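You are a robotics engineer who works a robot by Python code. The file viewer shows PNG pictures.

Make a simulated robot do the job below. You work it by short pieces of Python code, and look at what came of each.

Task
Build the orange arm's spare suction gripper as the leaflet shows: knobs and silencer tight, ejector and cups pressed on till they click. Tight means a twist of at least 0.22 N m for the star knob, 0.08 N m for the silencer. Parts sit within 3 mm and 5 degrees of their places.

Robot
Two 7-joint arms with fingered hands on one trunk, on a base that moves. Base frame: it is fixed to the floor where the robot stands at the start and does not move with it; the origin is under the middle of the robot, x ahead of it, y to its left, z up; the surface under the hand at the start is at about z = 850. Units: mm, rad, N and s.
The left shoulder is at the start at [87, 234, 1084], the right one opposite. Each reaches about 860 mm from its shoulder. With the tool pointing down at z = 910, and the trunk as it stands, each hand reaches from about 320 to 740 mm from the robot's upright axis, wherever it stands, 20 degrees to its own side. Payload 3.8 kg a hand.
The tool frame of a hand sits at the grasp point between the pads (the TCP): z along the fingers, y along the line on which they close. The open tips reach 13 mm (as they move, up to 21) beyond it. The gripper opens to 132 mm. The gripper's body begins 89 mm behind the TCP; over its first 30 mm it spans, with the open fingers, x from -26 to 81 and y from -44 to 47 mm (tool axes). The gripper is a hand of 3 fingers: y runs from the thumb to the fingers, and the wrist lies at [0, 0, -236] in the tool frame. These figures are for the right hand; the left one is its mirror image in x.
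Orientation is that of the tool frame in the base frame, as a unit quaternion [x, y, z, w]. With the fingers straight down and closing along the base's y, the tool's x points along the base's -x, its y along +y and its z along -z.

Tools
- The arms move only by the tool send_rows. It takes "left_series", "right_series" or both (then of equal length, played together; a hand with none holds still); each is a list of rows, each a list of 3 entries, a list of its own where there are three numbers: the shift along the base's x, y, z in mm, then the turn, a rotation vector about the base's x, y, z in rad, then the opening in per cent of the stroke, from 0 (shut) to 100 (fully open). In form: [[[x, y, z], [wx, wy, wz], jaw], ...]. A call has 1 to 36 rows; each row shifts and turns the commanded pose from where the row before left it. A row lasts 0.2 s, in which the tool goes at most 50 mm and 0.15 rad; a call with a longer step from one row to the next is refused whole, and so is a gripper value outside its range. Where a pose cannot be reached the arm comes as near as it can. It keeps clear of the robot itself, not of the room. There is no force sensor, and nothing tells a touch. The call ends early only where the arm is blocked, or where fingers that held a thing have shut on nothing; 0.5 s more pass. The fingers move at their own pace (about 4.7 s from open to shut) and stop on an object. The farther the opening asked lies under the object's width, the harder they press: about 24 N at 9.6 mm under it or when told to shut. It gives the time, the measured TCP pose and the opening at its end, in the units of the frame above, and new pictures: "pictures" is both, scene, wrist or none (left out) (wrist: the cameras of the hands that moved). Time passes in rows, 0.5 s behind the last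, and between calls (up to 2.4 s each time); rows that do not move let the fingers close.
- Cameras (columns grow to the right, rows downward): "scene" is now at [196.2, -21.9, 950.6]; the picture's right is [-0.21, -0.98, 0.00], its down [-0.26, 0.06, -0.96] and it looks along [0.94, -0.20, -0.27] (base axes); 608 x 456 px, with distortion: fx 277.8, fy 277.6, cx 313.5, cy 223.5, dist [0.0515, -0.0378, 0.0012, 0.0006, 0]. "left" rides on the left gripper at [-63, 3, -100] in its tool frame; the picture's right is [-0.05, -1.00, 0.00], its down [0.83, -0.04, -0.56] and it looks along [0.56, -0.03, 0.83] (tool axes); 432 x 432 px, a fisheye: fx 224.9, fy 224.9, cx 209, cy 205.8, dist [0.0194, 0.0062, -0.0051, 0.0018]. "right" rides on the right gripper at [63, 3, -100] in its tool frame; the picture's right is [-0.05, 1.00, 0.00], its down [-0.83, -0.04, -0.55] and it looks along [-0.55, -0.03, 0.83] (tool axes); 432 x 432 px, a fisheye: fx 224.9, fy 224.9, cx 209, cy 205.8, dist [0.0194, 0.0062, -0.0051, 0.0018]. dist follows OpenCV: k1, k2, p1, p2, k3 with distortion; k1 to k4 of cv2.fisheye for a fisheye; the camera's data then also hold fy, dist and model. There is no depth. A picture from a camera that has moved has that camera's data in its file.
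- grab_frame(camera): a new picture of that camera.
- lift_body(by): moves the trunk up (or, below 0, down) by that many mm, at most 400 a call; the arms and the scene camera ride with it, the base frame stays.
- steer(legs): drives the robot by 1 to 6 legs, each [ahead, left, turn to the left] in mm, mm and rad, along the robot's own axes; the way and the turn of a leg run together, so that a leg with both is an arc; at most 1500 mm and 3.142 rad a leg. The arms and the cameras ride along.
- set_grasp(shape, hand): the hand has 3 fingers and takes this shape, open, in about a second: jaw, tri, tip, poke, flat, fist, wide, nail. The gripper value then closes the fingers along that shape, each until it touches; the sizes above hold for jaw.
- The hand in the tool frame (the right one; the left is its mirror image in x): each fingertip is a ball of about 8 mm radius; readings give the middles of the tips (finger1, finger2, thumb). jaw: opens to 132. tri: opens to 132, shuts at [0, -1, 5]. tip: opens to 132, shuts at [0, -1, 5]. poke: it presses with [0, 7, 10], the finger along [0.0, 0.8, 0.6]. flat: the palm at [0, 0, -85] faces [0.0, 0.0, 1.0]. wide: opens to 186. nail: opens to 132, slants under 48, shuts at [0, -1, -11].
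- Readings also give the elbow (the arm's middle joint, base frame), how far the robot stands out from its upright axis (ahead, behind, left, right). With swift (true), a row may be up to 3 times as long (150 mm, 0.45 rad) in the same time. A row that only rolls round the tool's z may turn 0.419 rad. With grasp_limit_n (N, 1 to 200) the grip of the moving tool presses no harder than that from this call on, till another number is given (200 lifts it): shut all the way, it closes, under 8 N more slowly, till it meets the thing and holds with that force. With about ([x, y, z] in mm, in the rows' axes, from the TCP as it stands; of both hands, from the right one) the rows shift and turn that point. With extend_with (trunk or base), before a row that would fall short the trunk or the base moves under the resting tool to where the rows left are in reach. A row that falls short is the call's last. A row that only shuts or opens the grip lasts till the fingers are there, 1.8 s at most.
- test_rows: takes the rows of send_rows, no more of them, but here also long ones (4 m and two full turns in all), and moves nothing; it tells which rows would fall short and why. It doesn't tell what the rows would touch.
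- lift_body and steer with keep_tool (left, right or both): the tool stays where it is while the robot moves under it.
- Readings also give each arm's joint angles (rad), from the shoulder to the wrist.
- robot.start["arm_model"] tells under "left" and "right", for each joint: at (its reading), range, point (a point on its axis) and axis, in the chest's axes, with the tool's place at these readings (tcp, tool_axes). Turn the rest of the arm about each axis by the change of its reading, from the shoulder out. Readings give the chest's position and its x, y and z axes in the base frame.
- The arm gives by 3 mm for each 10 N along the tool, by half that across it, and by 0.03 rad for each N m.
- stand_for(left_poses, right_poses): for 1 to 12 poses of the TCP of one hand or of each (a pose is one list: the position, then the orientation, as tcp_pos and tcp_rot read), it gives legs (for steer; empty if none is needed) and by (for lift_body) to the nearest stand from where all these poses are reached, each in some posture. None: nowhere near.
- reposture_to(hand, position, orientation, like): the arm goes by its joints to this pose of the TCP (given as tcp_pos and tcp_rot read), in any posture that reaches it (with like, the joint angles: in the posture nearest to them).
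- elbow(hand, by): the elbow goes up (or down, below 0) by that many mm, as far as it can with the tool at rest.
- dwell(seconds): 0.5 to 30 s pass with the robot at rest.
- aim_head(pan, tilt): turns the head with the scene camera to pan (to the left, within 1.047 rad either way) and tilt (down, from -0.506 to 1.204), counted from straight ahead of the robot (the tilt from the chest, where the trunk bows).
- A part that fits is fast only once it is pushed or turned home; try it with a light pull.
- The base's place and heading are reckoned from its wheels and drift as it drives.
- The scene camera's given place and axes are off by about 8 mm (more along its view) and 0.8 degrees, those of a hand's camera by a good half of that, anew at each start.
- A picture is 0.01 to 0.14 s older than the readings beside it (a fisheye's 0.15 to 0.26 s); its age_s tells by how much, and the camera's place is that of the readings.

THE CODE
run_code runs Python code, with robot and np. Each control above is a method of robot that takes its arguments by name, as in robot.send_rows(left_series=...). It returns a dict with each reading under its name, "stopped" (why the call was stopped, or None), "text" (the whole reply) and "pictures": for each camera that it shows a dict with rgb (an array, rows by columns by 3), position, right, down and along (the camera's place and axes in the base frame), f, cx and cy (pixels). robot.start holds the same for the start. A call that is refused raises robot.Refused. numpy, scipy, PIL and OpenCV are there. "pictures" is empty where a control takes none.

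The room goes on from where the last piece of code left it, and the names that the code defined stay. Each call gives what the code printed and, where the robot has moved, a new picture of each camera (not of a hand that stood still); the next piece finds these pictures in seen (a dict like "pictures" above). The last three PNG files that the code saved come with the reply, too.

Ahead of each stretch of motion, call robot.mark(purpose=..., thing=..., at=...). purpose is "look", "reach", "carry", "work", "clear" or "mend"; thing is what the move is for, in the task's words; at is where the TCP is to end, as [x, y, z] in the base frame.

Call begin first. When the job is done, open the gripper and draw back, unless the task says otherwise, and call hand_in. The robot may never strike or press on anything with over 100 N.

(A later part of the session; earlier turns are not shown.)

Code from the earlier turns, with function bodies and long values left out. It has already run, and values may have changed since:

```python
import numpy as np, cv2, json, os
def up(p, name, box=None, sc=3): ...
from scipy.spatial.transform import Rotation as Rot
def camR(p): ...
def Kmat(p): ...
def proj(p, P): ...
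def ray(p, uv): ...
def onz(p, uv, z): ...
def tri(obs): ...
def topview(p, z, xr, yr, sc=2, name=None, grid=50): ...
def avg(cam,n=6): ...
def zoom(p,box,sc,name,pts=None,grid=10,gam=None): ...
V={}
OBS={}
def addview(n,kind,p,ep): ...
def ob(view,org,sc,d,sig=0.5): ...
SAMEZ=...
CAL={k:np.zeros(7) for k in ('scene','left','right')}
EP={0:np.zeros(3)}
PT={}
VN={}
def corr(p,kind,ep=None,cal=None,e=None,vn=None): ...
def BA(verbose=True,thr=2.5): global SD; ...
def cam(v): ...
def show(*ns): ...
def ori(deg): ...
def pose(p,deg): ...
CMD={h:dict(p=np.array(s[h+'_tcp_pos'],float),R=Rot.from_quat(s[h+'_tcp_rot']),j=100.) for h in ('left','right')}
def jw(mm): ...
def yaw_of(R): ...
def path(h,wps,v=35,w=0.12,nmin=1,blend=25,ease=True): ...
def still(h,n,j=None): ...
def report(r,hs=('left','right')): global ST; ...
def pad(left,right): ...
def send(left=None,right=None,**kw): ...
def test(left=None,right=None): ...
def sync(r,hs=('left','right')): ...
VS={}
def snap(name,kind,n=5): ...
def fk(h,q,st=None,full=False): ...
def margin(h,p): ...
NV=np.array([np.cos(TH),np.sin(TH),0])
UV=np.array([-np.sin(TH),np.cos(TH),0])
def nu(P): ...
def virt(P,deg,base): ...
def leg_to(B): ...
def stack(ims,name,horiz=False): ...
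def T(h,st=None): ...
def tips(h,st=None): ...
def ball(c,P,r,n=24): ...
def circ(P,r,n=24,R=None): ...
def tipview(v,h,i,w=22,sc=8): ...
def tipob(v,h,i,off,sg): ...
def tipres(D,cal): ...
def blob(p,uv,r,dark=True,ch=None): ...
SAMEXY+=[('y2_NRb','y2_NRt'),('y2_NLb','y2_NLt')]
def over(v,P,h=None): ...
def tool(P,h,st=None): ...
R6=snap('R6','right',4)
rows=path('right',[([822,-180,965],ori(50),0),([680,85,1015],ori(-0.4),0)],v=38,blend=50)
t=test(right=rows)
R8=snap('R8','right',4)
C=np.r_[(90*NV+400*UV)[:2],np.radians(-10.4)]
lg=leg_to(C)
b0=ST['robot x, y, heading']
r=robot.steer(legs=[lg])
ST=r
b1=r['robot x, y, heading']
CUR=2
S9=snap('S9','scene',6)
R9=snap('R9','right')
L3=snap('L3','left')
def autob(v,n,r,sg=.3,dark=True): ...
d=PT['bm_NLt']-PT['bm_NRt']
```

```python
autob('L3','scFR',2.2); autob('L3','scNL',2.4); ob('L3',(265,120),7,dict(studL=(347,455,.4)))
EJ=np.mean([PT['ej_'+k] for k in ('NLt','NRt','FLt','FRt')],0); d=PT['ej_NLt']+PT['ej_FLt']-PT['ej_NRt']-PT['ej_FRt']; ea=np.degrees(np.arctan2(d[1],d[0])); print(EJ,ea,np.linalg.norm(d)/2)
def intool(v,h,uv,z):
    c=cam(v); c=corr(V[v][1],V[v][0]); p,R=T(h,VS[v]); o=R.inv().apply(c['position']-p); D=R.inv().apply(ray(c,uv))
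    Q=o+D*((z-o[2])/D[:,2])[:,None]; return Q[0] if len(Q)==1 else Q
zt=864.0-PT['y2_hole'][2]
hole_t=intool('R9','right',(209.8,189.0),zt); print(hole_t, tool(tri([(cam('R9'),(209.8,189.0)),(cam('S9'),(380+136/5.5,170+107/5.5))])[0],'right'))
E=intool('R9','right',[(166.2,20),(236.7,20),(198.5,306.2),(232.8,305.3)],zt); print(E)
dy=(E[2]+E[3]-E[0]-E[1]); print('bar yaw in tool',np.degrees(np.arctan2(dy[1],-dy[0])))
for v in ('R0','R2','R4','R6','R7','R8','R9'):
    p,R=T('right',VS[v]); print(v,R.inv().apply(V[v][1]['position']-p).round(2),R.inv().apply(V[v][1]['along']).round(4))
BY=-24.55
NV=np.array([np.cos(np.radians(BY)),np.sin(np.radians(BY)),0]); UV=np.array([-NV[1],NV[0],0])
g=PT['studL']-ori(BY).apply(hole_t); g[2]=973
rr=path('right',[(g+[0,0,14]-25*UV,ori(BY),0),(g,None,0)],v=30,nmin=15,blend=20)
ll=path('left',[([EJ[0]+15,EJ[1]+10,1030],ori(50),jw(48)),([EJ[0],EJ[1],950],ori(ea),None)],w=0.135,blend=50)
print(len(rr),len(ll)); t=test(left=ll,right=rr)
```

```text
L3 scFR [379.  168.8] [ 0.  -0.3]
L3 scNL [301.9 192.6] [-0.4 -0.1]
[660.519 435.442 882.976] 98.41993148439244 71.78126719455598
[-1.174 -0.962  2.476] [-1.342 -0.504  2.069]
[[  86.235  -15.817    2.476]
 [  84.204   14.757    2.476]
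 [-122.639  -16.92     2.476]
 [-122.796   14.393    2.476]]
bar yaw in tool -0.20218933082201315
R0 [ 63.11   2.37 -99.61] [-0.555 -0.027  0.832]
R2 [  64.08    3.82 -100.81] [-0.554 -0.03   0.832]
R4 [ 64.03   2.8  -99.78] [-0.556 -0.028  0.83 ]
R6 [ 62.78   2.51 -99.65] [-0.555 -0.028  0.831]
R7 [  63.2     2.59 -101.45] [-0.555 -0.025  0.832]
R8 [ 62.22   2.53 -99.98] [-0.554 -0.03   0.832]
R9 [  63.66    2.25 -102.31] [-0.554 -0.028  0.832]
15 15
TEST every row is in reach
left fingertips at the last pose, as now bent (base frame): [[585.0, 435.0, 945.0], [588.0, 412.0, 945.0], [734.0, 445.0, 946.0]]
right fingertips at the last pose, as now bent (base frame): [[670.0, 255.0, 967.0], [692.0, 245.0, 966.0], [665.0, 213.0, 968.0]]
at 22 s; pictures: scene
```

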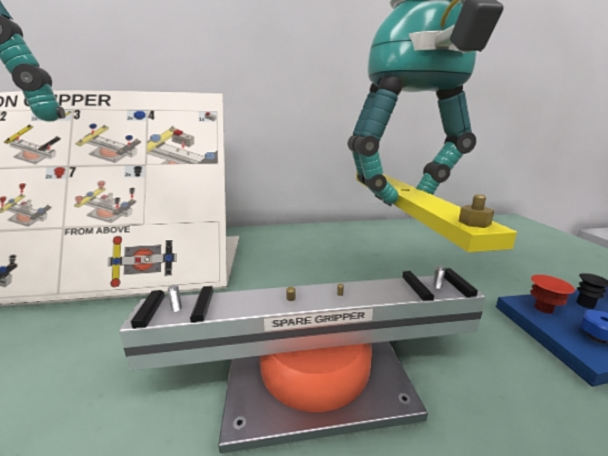

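```python
MNT={}
def fitmount():
    for h in ('left','right'):
        ms=[];Rs=[];seenp=set()
        for v,(k,p,e) in V.items():
            if k==h and v in VS and tuple(p['position']) not in seenp:
                seenp.add(tuple(p['position'])); t,R=T(h,VS[v]); ms.append(R.inv().apply(p['position']-t)); Rs.append(R.inv()*Rot.from_matrix(camR(p).T))
        m=np.mean(ms,0); nom=np.array([63 if h=='right' else -63,3,-100.])
        MNT[h]=(np.clip(m,nom-.3,nom+.3),Rot.concatenate(Rs).mean()); print(h,len(ms),m,np.std(ms,0))
fitmount()
def Tc(h,p=None):
    p=p or robot.grab_frame(camera=h)['pictures'][h]
    R=Rot.from_matrix(camR(p).T)*MNT[h][1].inv(); return np.asarray(p['position'])-R.apply(MNT[h][0]),R
def intool(v,h,uv,z):
    c=corr(V[v][1],V[v][0]); p,R=Tc(h,V[v][1]); o=R.inv().apply(c['position']-p); D=R.inv().apply(ray(c,uv))
    Q=o+D*((z-o[2])/D[:,2])[:,None]; return Q[0] if len(Q)==1 else Q
for v in ('R3','R4','R5','R6','R7','R8','R9'): print(v,Tc('right',V[v][1])[0],VS[v]['right_tcp_pos'])
print(CMD['right']['p'])
zt=Tc('right',R6)[0][2]-PT['y2_hole'][2]; hole_t=intool('R9','right',(209.8,189.0),zt); print(hole_t)
off=Tc('right',R9)[0]-CMD['right']['p']; print(off)
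g=PT['studL']-ori(BY).apply(hole_t); g[2]=973; gc=g-off*[1,1,0]
rr=path('right',[(gc+[0,0,14]-25*UV,ori(BY-.2),0),(gc,None,0)],v=30,nmin=15,blend=20)
robot.mark(purpose="carry", thing="yellow cross bar", at=[float(g[0]),float(g[1]),949])
r=send(left=ll,right=rr)
S10=snap('S10','scene',6); R10=snap('R10','right'); L4=snap('L4','left')
p,R=Tc('right',R10); print(p,yaw_of(R),'hole-stud',p+R.apply(hole_t)-PT['studL'])
ALL=lambda:[PT[k] for k in PT if k[0]!='y']
zoom(R10,(110,60,310,230),6,'a.png',over('R10',ALL()))
zoom(L4,(130,90,330,380),4.5,'b.png',over('L4',ALL()))
zoom(S10,(40,200,260,360),6,'c.png',over('S10',ALL()))
```

```text
left 4 [ -63.053    2.77  -100.506] [0.698 0.767 0.33 ]
right 10 [  63.403    2.733 -100.447] [0.552 0.41  0.844]
R3 [ 814.414 -276.535  914.936] [814.8, -276.2, 915.2]
R4 [ 814.398 -276.662  915.001] [814.7, -276.2, 915.4]
R5 [ 838.606 -206.301  864.543] [839.1, -206.3, 864.0]
R6 [ 840.68  -208.497  863.345] [840.2, -208.8, 864.0]
R7 [ 839.308 -207.259  889.614] [839.4, -207.4, 888.5]
R8 [ 677.671   83.663 1013.218] [676.7, 84.1, 1013.6]
R9 [ 632.703   15.942 1014.459] [633.3, 16.2, 1012.5]
[ 635.407   16.284 1015.   ]
[-0.116 -0.403  1.821]
[-2.704 -0.342 -0.541]
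t 25.1 stopped None
left [660.2, 433.9, 948.9] yaw 98.6 err [-0.3 -1.5 -1.1] [ 4. -1.  3.] w 47.3 
   tips [[-11.8, 32.1, 5.0], [12.3, 32.1, 5.3], [-0.7, -32.7, 3.6]] q [1.445, 1.14, -1.213, 2.117, -1.562, 1.515, 1.611] elb [596.0, 726.5, 1200.3]
right [677.4, 229.9, 972.3] yaw -24.6 err [-2.3 -1.2 -0.7] [-2.  2.  3.] w 27.3 
   tips [[12.5, 19.6, 4.1], [-12.2, 20.7, 4.8], [-0.3, -21.0, 2.7]] q [1.648, 0.637, -1.257, 1.67, 1.604, -1.58, 0.058] elb [541.2, -36.8, 1202.1]
[678.042 230.057 971.221] -24.60970550487247 hole-stud [ 1.074 -0.75  19.546]
at 25 s; pictures: scene, right, left, a.png, b.png, c.png
```

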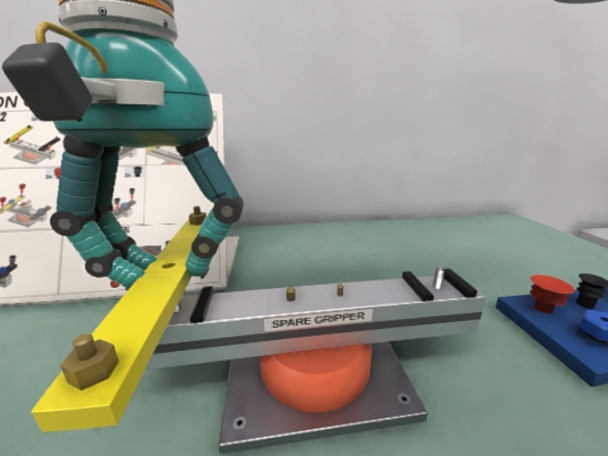

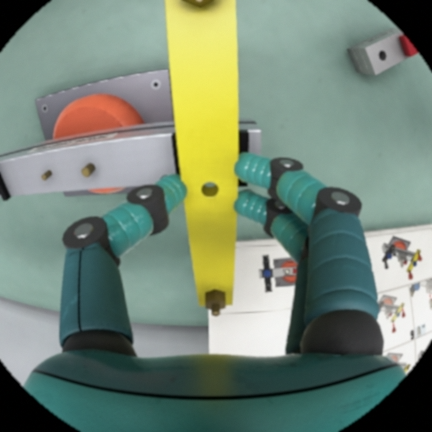

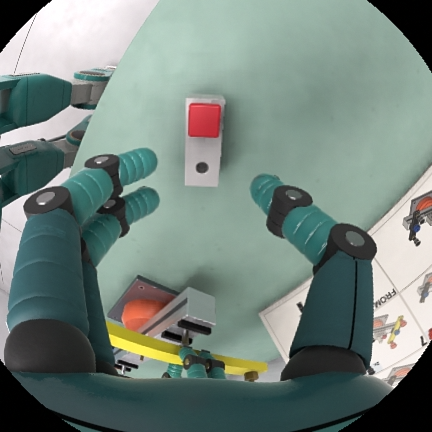

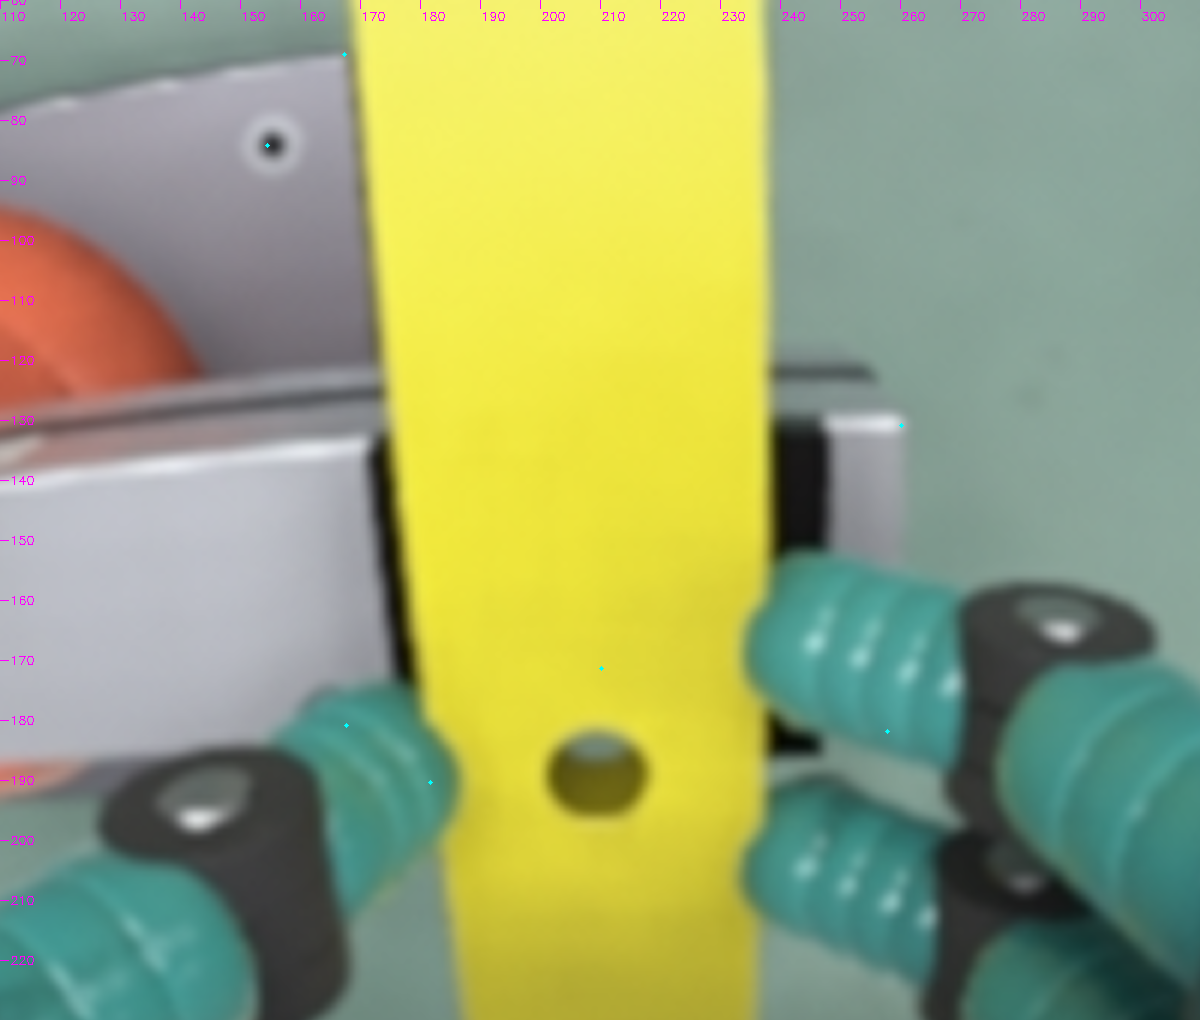

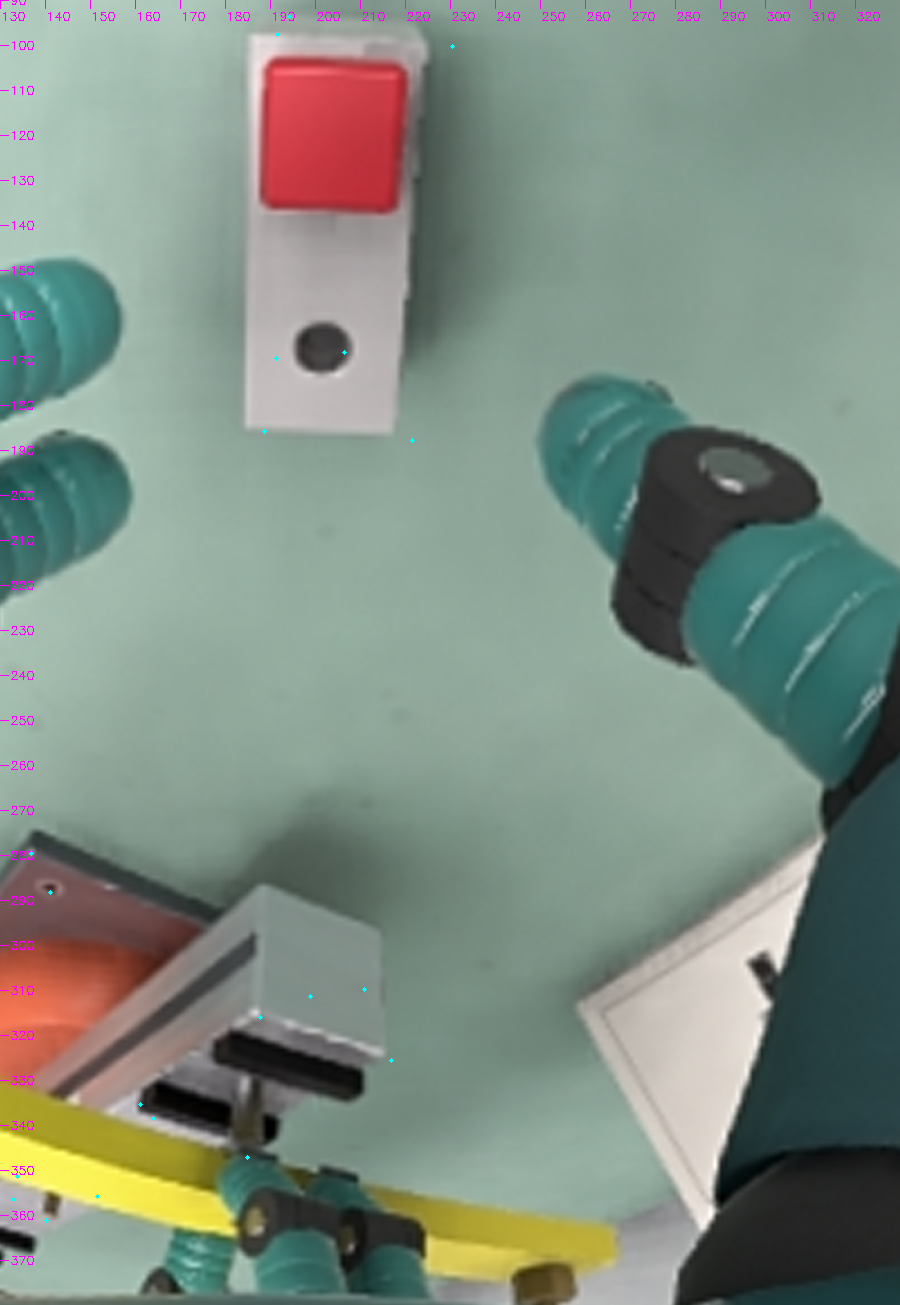

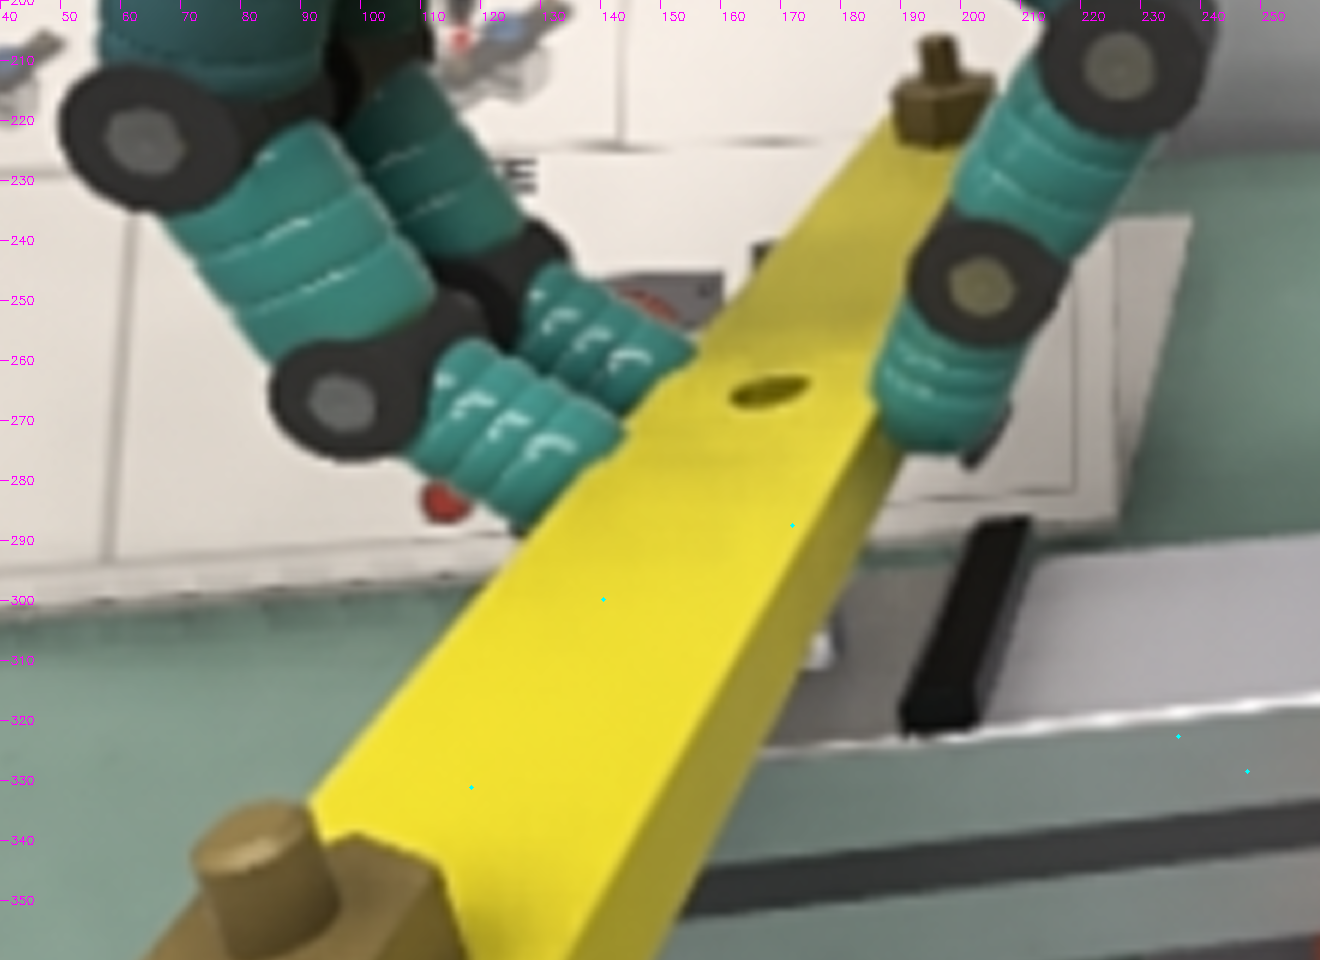

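```python
r=robot.dwell(seconds=0.5); report(r)
L4o=L4; R10o=R10
S10=snap('S10','scene',6); R10=snap('R10','right'); L4=snap('L4','left')
print(L4o['position'],L4['position'],blob(L4o,(201.7,167),10),blob(L4,(201.7,167),10))
print(R10o['position'],R10['position'],blob(R10o,(155.3,84),4),blob(R10,(155.3,84),4))
stack([zoom(R10,(0,60,280,205),5,None,over('R10',ALL())),zoom(R10,(335,20,432,90),6,None,over('R10',ALL()))],'a.png')
stack([zoom(L4,(170,90,240,195),8,None,over('L4',ALL())),zoom(L4,(100,265,230,380),7,None,over('L4',ALL()))],'b.png',True)
```

```text
t 25.6 stopped None
left [660.2, 433.9, 949.1] yaw 98.6 err [-0.3 -1.5 -0.9] [ 5. -4.  3.] w 47.3 
   tips [[-11.8, 32.1, 5.0], [12.3, 32.1, 5.3], [-0.7, -32.7, 3.6]] q [1.445, 1.14, -1.213, 2.115, -1.562, 1.515, 1.607] elb [596.0, 726.5, 1200.3]
right [677.2, 229.8, 972.5] yaw -24.6 err [-2.5 -1.3 -0.5] [0. 2. 3.] w 27.3 
   tips [[12.5, 19.6, 4.1], [-12.2, 20.7, 4.8], [-0.3, -21.0, 2.7]] q [1.648, 0.639, -1.255, 1.672, 1.604, -1.58, 0.058] elb [541.2, -36.8, 1202.1]
[ 646.3  494.2 1049.1] [ 647.2  495.9 1050.1] [201.532 167.135] [202.01  167.982]
[ 622.   259.  1071.7] [ 621.7  258.8 1071.9] [155.378  84.162] [153.194  84.477]
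at 26 s; pictures: scene, a.png, b.png
```

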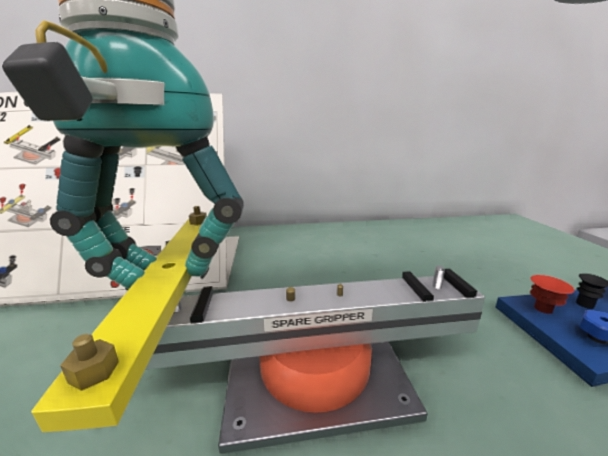

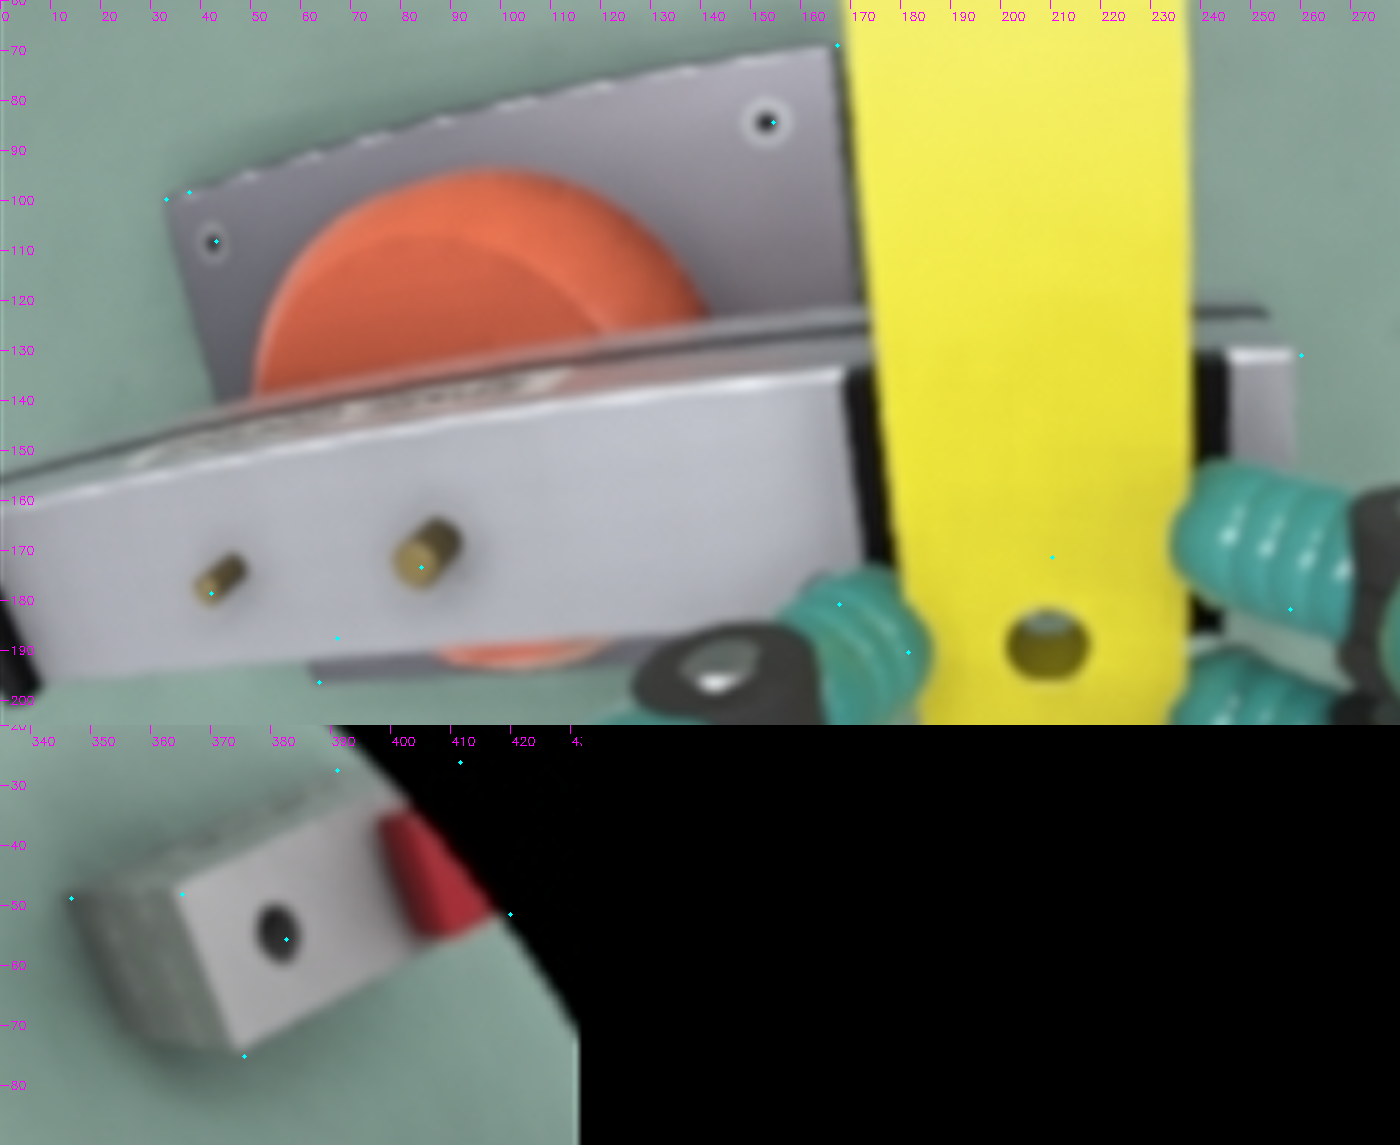

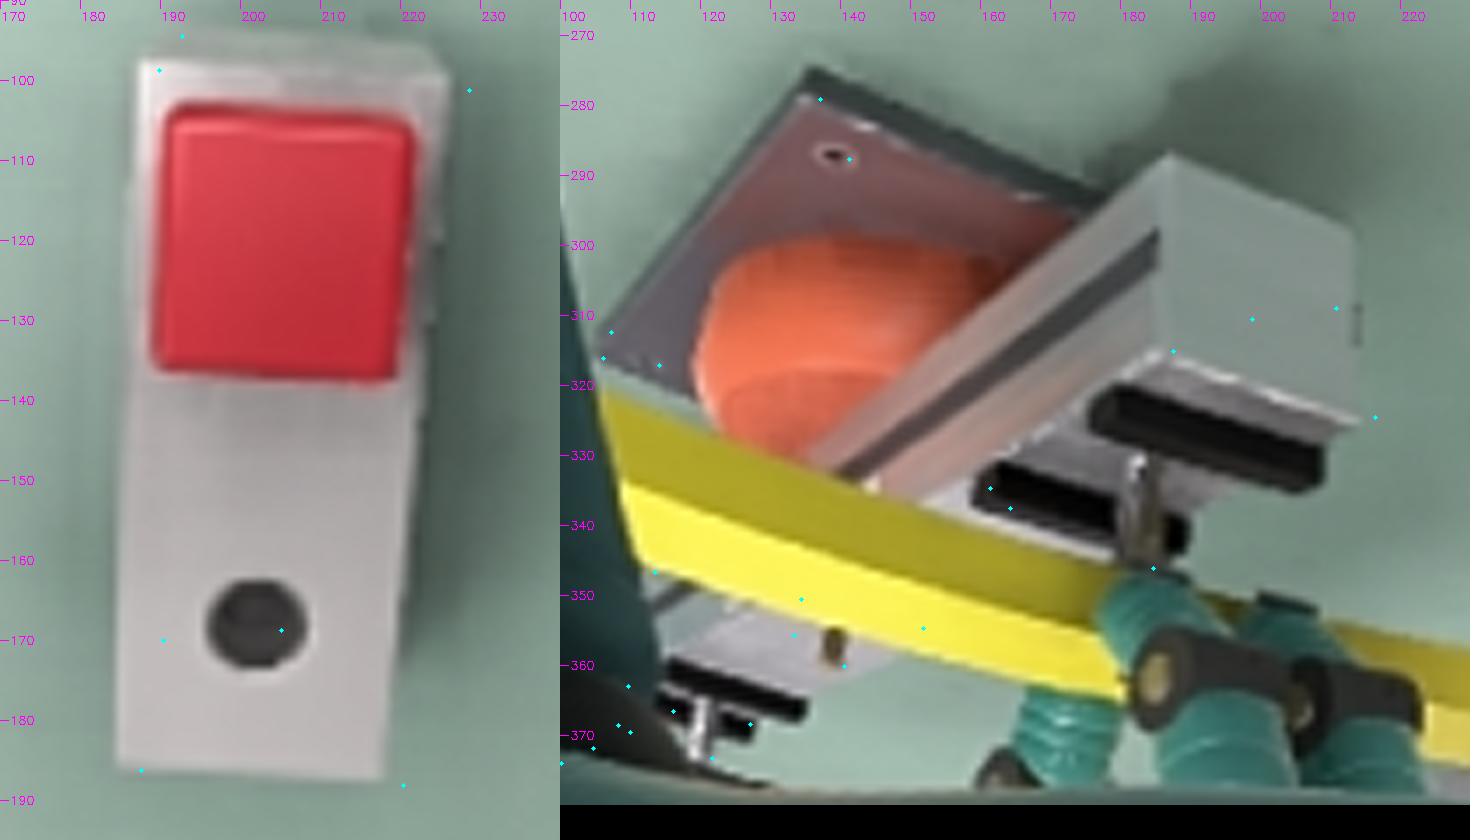

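```python
VSIG={v:2.5 for v in ('R5','R2','L2','R9','L3','L1')}
from scipy.sparse import lil_matrix
def BA(verbose=False,thr=2.8,iters=6):
    names=sorted({k for _,k in OBS}); vs=sorted({v for v,_ in OBS}); eps=[e for e in sorted({V[v][2] for v in vs}) if e!=CUR]
    for n in names:
        if n not in PT:
            o=[(cam(v),OBS[(v,n)][0]) for v in vs if (v,n) in OBS]
            PT[n]=tri(o)[0] if len(o)>1 else onz(o[0][0],o[0][1],880)
    kinds=['scene','left','right']; ix={n:i for i,n in enumerate(names)}
    x=np.concatenate([CAL[k] for k in kinds]+[EP[e] for e in eps]+[VN.get(v,np.zeros(6)) for v in vs]+[PT[n] for n in names])
    o1=21; o2=o1+3*len(eps); o3=o2+6*len(vs); N=len(x)
    ci=lambda k:list(range(7*kinds.index(k),7*kinds.index(k)+7)); pi=lambda n:[o3+3*ix[n]+a for a in range(3)]
    byv={v:([n for (w,n) in OBS if w==v],np.array([OBS[k][0] for k in OBS if k[0]==v]),np.array([OBS[k][1] for k in OBS if k[0]==v])) for v in vs}
    pr=np.full(N,1e4); pr[:7]=[5,5,10,.009,.009,.009,.002]; pr[7:21]=[3,3,5,.006,.006,.006,.002]*2
    pr[o1:o2]=[30,30,.05]*len(eps)
    for i,v in enumerate(vs): pr[o2+6*i:o2+6*i+6]=np.array([.6,.6,.6,.002,.002,.002])*VSIG.get(v,1)*(.7 if V[v][0]=='scene' else 1)
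    for it in range(iters):
        Hs=np.diag(1/pr**2); g=np.r_[x[:o3],np.zeros(N-o3)]/pr**2; cost=0
        def add(idx,J,r,rob=True):
            nonlocal cost
            w=1/np.sqrt(1+(r/2)**2) if rob else np.ones(len(r)); cost+=(w*r*r).sum()/2
            Hs[np.ix_(idx,idx)]+=J.T@(J*w[:,None]); g[idx]+=J.T@(w*r)
        for i,v in enumerate(vs):
            k,p,e=V[v]; ns,uv,sg=byv[v]; ei=[o1+3*eps.index(e)+a for a in range(3)] if e!=CUR else []
            idx=ci(k)+list(range(o2+6*i,o2+6*i+6))+ei; y=x[idx]; pidx=sum([pi(n) for n in ns],[]); P=x[pidx].reshape(-1,3)
            f=lambda y,P:((proj(corr(p,k,cal=y[:7],vn=y[7:13],e=y[13:] if ei else None),P)-uv)/sg[:,None]).ravel()
            r0=f(y,P); J=np.zeros((len(r0),len(idx)+len(pidx)))
            for a in range(len(idx)): y2=y.copy(); y2[a]+=1e-6; J[:,a]=(f(y2,P)-r0)/1e-6
            for a in range(3):
                P2=P.copy(); P2[:,a]+=1e-4; dd=((f(y,P2)-r0)/1e-4).reshape(-1,2)
                for m in range(len(ns)): J[2*m:2*m+2,len(idx)+3*m+a]=dd[m]
            add(idx+pidx,J,r0)
        f=lambda y:tipres(None,{k:y[7*i:7*i+7] for i,k in enumerate(kinds)}); y=x[:21].copy(); r0=f(y)
        add(list(range(21)),np.array([(f(y+1e-6*np.eye(21)[a])-r0)/1e-6 for a in range(21)]).T,r0)
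        for gr in SAMEZ:
            idx=[pi(n)[2] for n in dict.fromkeys(gr) if n in ix]
            if len(idx)>1: J=(np.eye(len(idx))-1/len(idx))/.15; add(idx,J,J@x[idx])
        for a,b in SAMEXY:
            if a in ix and b in ix:
                idx=pi(a)[:2]+pi(b)[:2]; J=np.c_[np.eye(2),-np.eye(2)]/.15; add(idx,J,J@x[idx])
        for a,b,dz,sg in DZ:
            if a in ix and b in ix:
                idx=[pi(a)[2],pi(b)[2]]; J=np.array([[1,-1.]])/sg; add(idx,J,J@x[idx]-dz/sg)
        x=x-np.linalg.solve(Hs,g)
    for i,k in enumerate(kinds): CAL[k]=x[7*i:7*i+7]
    for i,e in enumerate(eps): EP[e]=x[o1+3*i:o1+3*i+3]
    for i,v in enumerate(vs): VN[v]=x[o2+6*i:o2+6*i+6]
    sd=np.sqrt(np.diag(np.linalg.inv(Hs)))
    for n in names: PT[n]=x[pi(n)]; SD[n]=sd[pi(n)]
    if verbose:
        for i,k in enumerate(kinds): print(k,CAL[k][:3].round(1),(CAL[k][3:]*1e3).round(1),'sd',sd[7*i:7*i+3].round(1),(sd[7*i+3:7*i+7]*1e3).round(1))
    print('cost',round(cost,1),'n',len(OBS))
    for v in vs:
        ns,uv,sg=byv[v]; e=proj(cam(v),np.array([PT[n] for n in ns]))-uv
        bad=[(n,e[m].round(1).tolist()) for m,n in enumerate(ns) if np.abs(e[m]).max()>thr*sg[m]]
        if bad or verbose: print(v,'rms',np.sqrt((e**2).mean()).round(2),VN[v][:3].round(1),(VN[v][3:]*1e3).round(1),bad)
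DZ=[]
autob('R10','scNL',4,.25); autob('R10','scNR',3,.25); autob('R10','ej_hole',7,.3)
ob('R10',(0,60),5,dict(pinL=(415,566,.4),pinR=(207,591,.4),bm_NLt=(1295,352),pl_NRt=(162,200,.7),pl_FRt=(312,684,.7)))
autob('L4','ej_hole',10,.2); autob('L4','scNL',2,.3)
ob('L4',(170,90),8,dict(ej_NLt=(138,62,.4),ej_FLt=(452,80,.6),ej_NRt=(114,768,.3),ej_FRt=(385,782,.3)))
ob('L4',(100-80,265),7,dict(scNL=(834,154,.3),bm_NLt=(1158,355),bm_FLt=(1361,422),pl_NLt=(805,96),pinR=(834,663)))
autob('S10','scNL',5,.25); autob('S10','scNR',4.5,.25)
for n in ('pinL','pinR','tr_NLb','tr_FLt'):
    OBS[('S10',n)]=(OBS[('S9',n)][0]+OBS[('S10','scNR')][0]-OBS[('S9','scNR')][0],.6)
BA(True); show('studL','studR','y2_hole','pl_NRb')
zt=(Tc('right',R6)[0][2]+864.0)/2-PT['y2_hole'][2]
uR=(1048/5,60+645/5); uS=(40+770/6,200+392/6)
def Tadj(v):
    """tool pose implied by the adjusted view"""
    k,p,e=V[v]; c0=corr(p,k); c1=cam(v); t,R=Tc(k,p); dR=Rot.from_matrix(camR(c1).T@camR(c0))
    return c1['position']+dR.apply(t-c0['position']),dR*R
hole_t=intool('R10','right',uR,zt); p,R=Tadj('R10'); print(hole_t,p,yaw_of(R),(R*ori(BY).inv()).as_rotvec())
print('hand cam',p+R.apply(hole_t)-PT['studL']); print('tri',tri([(cam('R10'),uR),(cam('S10'),blob(S10,uS,9))]),tri([(cam('R10'),uR),(cam('S10'),uS)])[0]-PT['studL'])
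```

```text
R10 scNL [153.2  84.5] [-1.4  0.2]
R10 scNR [ 42.5 108.7] [-0.7  0.5]
R10 ej_hole [381.3  54.7] [-1.4 -1. ]
L4 ej_hole [202. 168.] [-3.1 -0.8]
L4 scNL [139.2 287.2] [-2.2 -0.5]
S10 scNL [239.1 422.4] [ 0.5 -0.4]
S10 scNR [403.6 398.5] [ 0.2 -0.3]
scene [-1.9 -3.5  9. ] [ 1.4 -9.5 -9.9 -0.3] sd [0.6 0.5 0.6] [1.1 1.6 0.8 1.7]
left [1.7 4.4 5.5] [-1.   3.9 -6.1  0.9] sd [0.5 0.5 0.6] [2.  2.1 1.9 1.5]
right [-0.1  4.3 -1.5] [-5.4 -1.7 -5.8  0.1] sd [0.6 0.5 0.7] [2.1 2.  1.9 1.6]
cost 71.3 n 276
L0 rms 0.26 [-0.4  0.4  0. ] [ 0.  -1.3  0.2] []
L1 rms 0.26 [ 1.3  2.3 -0.5] [-1.4  0.6 -0.1] []
L2 rms 0.22 [ 1.2  1.  -0.3] [-0.1  1.8 -0.3] []
L3 rms 0.11 [0.7 0.4 0. ] [-2.5  2.8  0.5] []
L4 rms 0.24 [0.6 0.3 0.6] [-1.1  2.1 -1.3] []
R0 rms 0.3 [-0.   0.3 -0. ] [-1.4 -0.1  0.6] []
R10 rms 0.18 [ 0.2 -0.1  0.2] [0.6 0.2 0.3] []
R2 rms 0.42 [-0.7  0.6  0.1] [-1.2 -0.8 -1.6] []
R4 rms 0.12 [ 0.   0.2 -0. ] [-0.2 -0.2  0.3] []
R5 rms 0.12 [-0.8 -0.   0.3] [ 1.1 -0.  -2.4] []
R9 rms 0.29 [-0.6 -0.4  0.9] [-0.  -1.6 -2.3] []
S0 rms 0.27 [ 0.3  0.  -0.1] [-0.4 -0.  -0. ] []
S1 rms 0.25 [-0.1 -0.   0.2] [0.1 0.2 0.2] []
S10 rms 0.19 [ 0.1  0.1 -0.2] [-0.4 -0.2 -0.6] []
S2 rms 0.3 [ 0.1 -0.   0.2] [ 0.3 -0.1 -0.1] []
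S3 rms 0.23 [-0.2 -0.2  0.1] [ 0.9 -0.7  0.6] []
S4 rms 0.2 [0.1 0.1 0. ] [-0.3  0.6 -0.3] []
S6 rms 0.27 [ 0.1  0.1 -0.1] [-0.5  0.6  0.4] []
S9 rms 0.25 [-0.   0.1 -0.2] [-0.4  0.3 -0.3] []
studL [675.7 230.1 950. ] [0.6 0.5 0.5]
studR [580.6  21.2 950. ] [0.6 0.7 0.5]
y2_hole [ 846.4 -201.8  861.7] [1.2 1.  0.6]
pl_NRb [536.8  80.  850.4] [0.5 0.6 0.6]
[ 0.059 -0.489  1.971] [677.944 230.234 971.15 ] -24.59758427398408 [ 0.001  0.003 -0.001]
hand cam [ 2.001 -0.281 19.181]
tri (array([677.798, 230.004, 968.819]), [array([ 0.4, -0.3]), array([ 0.4, -0.2])]) [ 2.305 -0.27  18.494]
at 26 s; pictures: none, as the robot has not moved
```

```python
def track(v0,v1,names,r=7,sg=.35,srch=6,quiet=False):
    c0,c1=cam(v0),cam(v1)
    for n in names:
        P=PT[n]; u0=OBS[(v0,n)][0] if (v0,n) in OBS else proj(c0,P)
        u1=proj(c1,onz(c0,u0,P[2]))
        if not(r<u1[0]<c1['rgb'].shape[1]-r and r<u1[1]<c1['rgb'].shape[0]-r): continue
        t=np.arange(-r,r+.01,.25); X,Y=np.meshgrid(t,t)
        m=proj(c0,onz(c1,np.c_[X.ravel()+u1[0],Y.ravel()+u1[1]],P[2])).reshape(len(t),len(t),2).astype(np.float32)
        A=cv2.remap(c0['rgb'].astype(np.float32),m[...,0],m[...,1],cv2.INTER_CUBIC)
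        t2=np.arange(-r-srch,r+srch+.01,.25); X,Y=np.meshgrid(t2,t2)
        Bm=cv2.remap(c1['rgb'].astype(np.float32),(X+u1[0]).astype(np.float32),(Y+u1[1]).astype(np.float32),cv2.INTER_CUBIC)
        M=cv2.matchTemplate(Bm,A,cv2.TM_CCOEFF_NORMED); _,mx,_,l=cv2.minMaxLoc(M); d=np.array(l)*.25-srch
        if not quiet: print(' ',v1,n,d,round(mx,2),end=';')
        if mx>.8: OBS[(v1,n)]=(u1+d,sg)
    if not quiet: print()
def rel(h,d,n=1,w=(0,0,0),j=None,rest=2):
    j=CMD[h]['j'] if j is None else j
    return [[(np.array(d,float)/n).tolist(),(np.array(w,float)/n).tolist(),float(j)] for _ in range(n)]+still(h,rest,j)
r=send(right=rel('right',[-2.1,0.3,-5.5],2,w=(0,-0.002,-0.002)))
R11=snap('R11','right'); S11=snap('S11','scene')
track('R10','R11',['scNL','scNR','pinL','pinR','bm_NLt','ej_hole']); track('S10','S11',['scNL','scNR','pinL','pinR','tr_NLb','tr_FLt'])
BA()
print(blob(R10,uR,13),blob(R11,uR,13))
p,R=Tadj('R11'); print(p,yaw_of(R)); Hh=p+R.apply(hole_t); print('hand cam',Hh-PT['studL'])
u=blob(S11,proj(cam('S11'),Hh),9); print('tri',tri([(cam('R11'),uR),(cam('S11'),u)])[0]-PT['studL'])
```

```text
t 26.5 stopped None
right [674.7, 232.2, 964.4] yaw -24.6 err [-2.9  0.8 -3.1] [0. 4. 5.] w 27.3 
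   tips [[12.5, 19.6, 4.1], [-12.2, 20.7, 4.8], [-0.3, -21.0, 2.7]] q [1.637, 0.637, -1.26, 1.682, 1.593, -1.571, 0.066] elb [544.3, -37.1, 1203.9]
  R11 scNL [ 0.   -1.25] 0.99;  R11 scNR [-0.25 -1.25] 0.99;  R11 pinL [-0.25 -1.5 ] 1.0;  R11 pinR [-0.25 -1.5 ] 1.0;  R11 bm_NLt [ 0.5  -1.75] 0.99;  R11 ej_hole [ 0.25 -1.  ] 1.0;
  S11 scNL [ 0.  -0.5] 1.0;  S11 scNR [-0.25 -0.25] 0.99;  S11 pinL [ 0.  -0.5] 1.0;  S11 pinR [ 0.   -0.25] 1.0;  S11 tr_NLb [-0.5  -0.25] 1.0;  S11 tr_FLt [ 0.   -0.25] 1.0;
cost 73.7 n 288
[209.417 189.583] [209.407 188.969]
[675.116 231.027 965.872] -24.611547171720165
hand cam [-0.709  0.414 13.927]
tri [ 0.084  0.15  12.62 ]
at 27 s; pictures: scene, right
```

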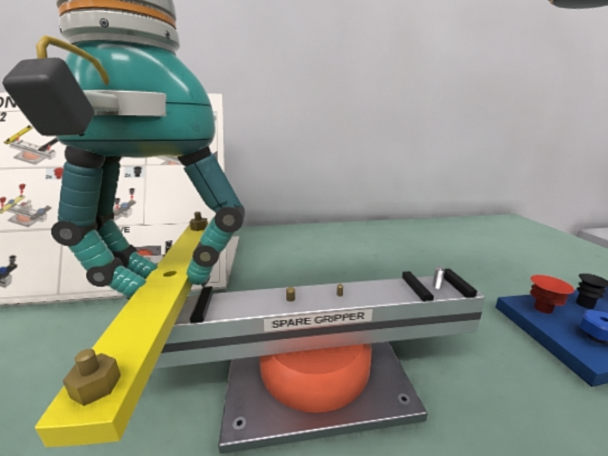

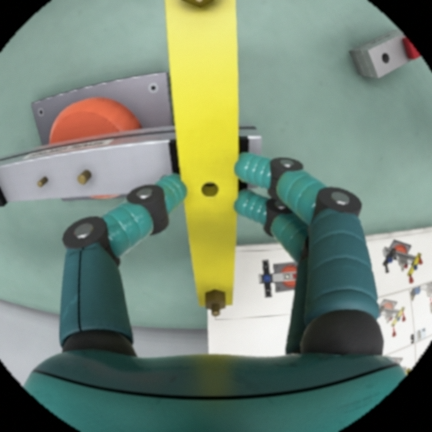

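```python
r=send(right=[[[0.3,-0.2,-1.5],[0,0,0],0]]+rel('right',[0,0,-6.5],3,rest=1))
R12=snap('R12','right'); S12=snap('S12','scene')
track('R10','R12',['scNL','scNR','pinL','pinR','bm_NLt','ej_hole']); BA()
p,R=Tadj('R12'); print(p,yaw_of(R)); Hh=p+R.apply(hole_t); print('hand cam',Hh-PT['studL'], blob(R12,uR,13))
stack([zoom(R11,(160,110,270,320),5,None),zoom(R12,(160,110,270,320),5,None)],'a.png',True)
zoom(S12,(90,230,240,350),7,'b.png')
```

```text
t 27.8 stopped None
right [674.8, 230.8, 956.8] yaw -24.6 err [-3.1 -0.4 -2.7] [-2.  4.  5.] w 27.3 
   tips [[12.5, 19.6, 4.1], [-12.2, 20.7, 4.8], [-0.3, -21.0, 2.7]] q [1.625, 0.634, -1.269, 1.681, 1.58, -1.562, 0.065] elb [543.4, -35.4, 1195.7]
  R12 scNL [-0.25  0.5 ] 0.99;  R12 scNR [-0.25  0.5 ] 0.99;  R12 pinL [-0.25  0.5 ] 1.0;  R12 pinR [0.   0.25] 0.99;  R12 bm_NLt [-0.5  0.5] 0.99;  R12 ej_hole [-0.5   0.25] 1.0;
cost 74.4 n 294
[675.309 230.791 958.197] -24.610179627224962
hand cam [-0.515  0.227  6.252] [209.454 189.144]
at 28 s; pictures: scene, right, a.png, b.png
```

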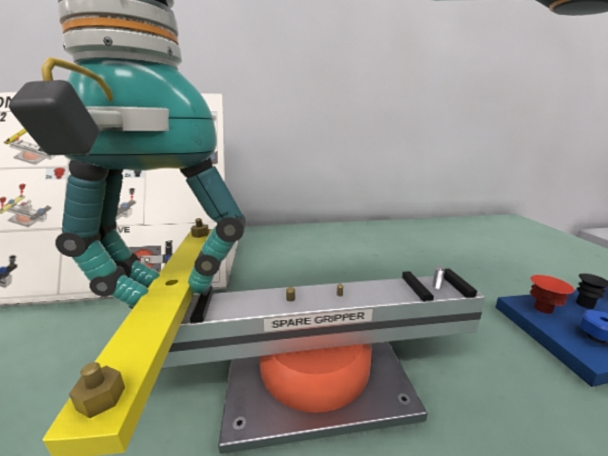

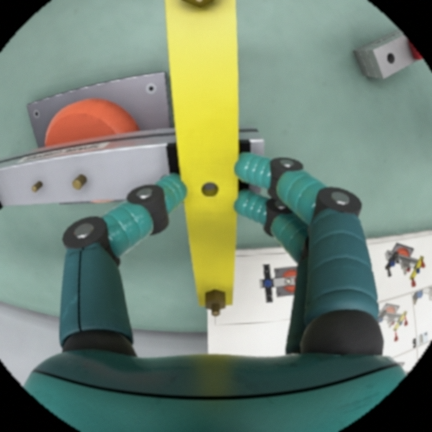

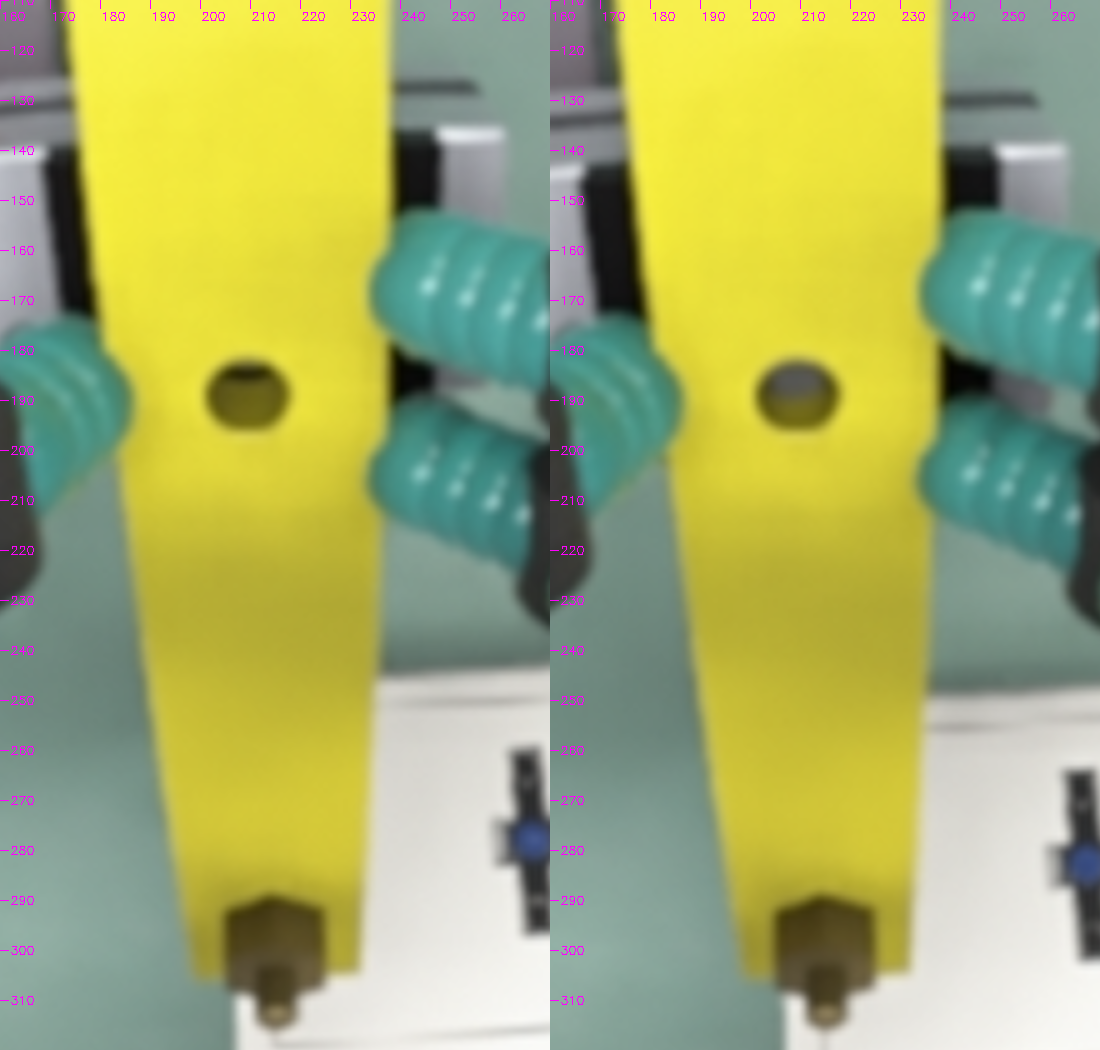

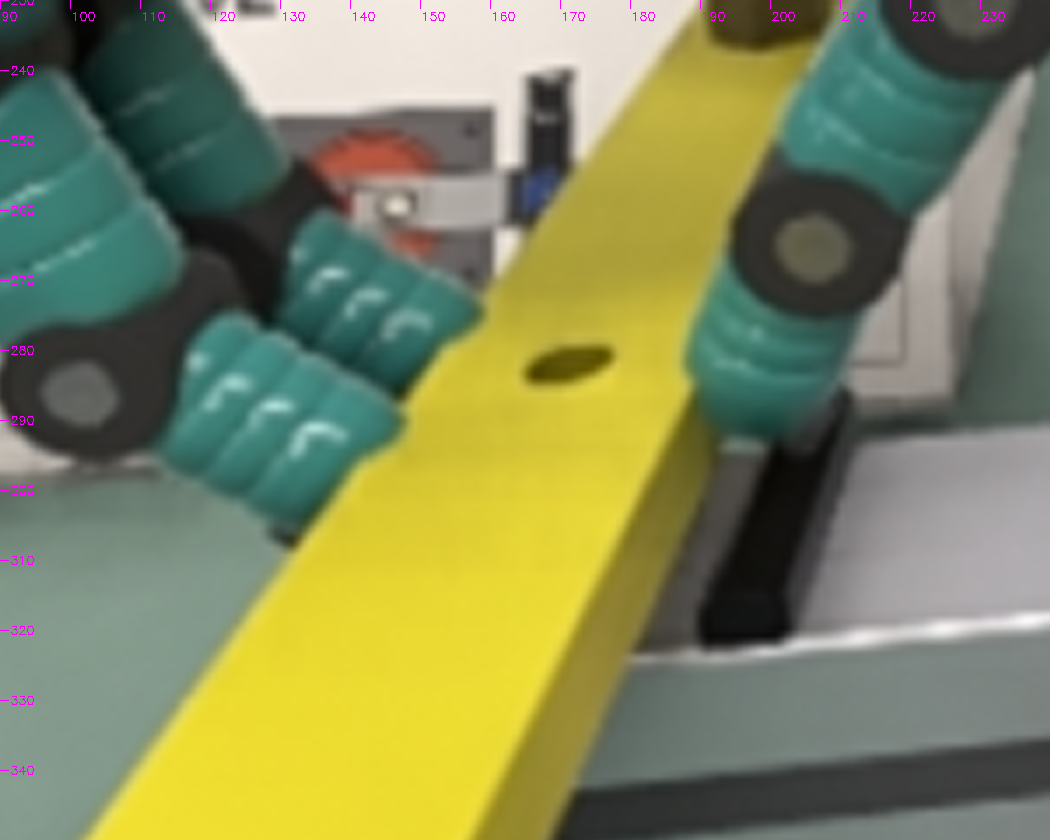

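```python
r=send(right=rel('right',[0.2,0,-9.8],3,rest=0))
robot.mark(purpose="clear", thing="yellow cross bar", at=[675,230,1000])
show('bb_hole'); d=PT['bb_NLt']+PT['bb_FLt']-PT['bb_NRt']-PT['bb_FRt']; ba=np.degrees(np.arctan2(d[1],d[0])); print(ba)
r=send(right=still('right',2,jw(48)))
R13=snap('R13','right'); S13=snap('S13','scene'); L5=snap('L5','left')
zoom(S13,(40,220,260,456),5.5,'a.png'); zoom(L5,(100,285,280,380),7,'b.png')
```

```text
t 28.6 stopped None
right [675.0, 231.6, 949.6] yaw -24.6 err [-3.1  0.4 -0.1] [-0.  2.  5.] w 27.3 
   tips [[12.5, 19.6, 4.1], [-11.7, 19.9, 3.5], [-0.3, -21.0, 2.7]] q [1.614, 0.63, -1.274, 1.679, 1.567, -1.552, 0.063] elb [541.9, -36.9, 1193.9]
bb_hole [ 311.6 -206.4  861.7] [1.  1.3 0.6]
66.00752223352765
t 30.3 stopped None
right [676.6, 230.4, 946.8] yaw -24.6 err [-1.5 -0.8 -2.9] [0. 4. 5.] w 48.2 
   tips [[11.3, 32.2, 5.5], [-12.0, 33.1, 5.0], [-0.4, -32.1, 3.5]] q [1.611, 0.628, -1.278, 1.679, 1.564, -1.55, 0.063] elb [542.6, -38.2, 1191.0]
at 30 s; pictures: scene, right, a.png, b.png
```

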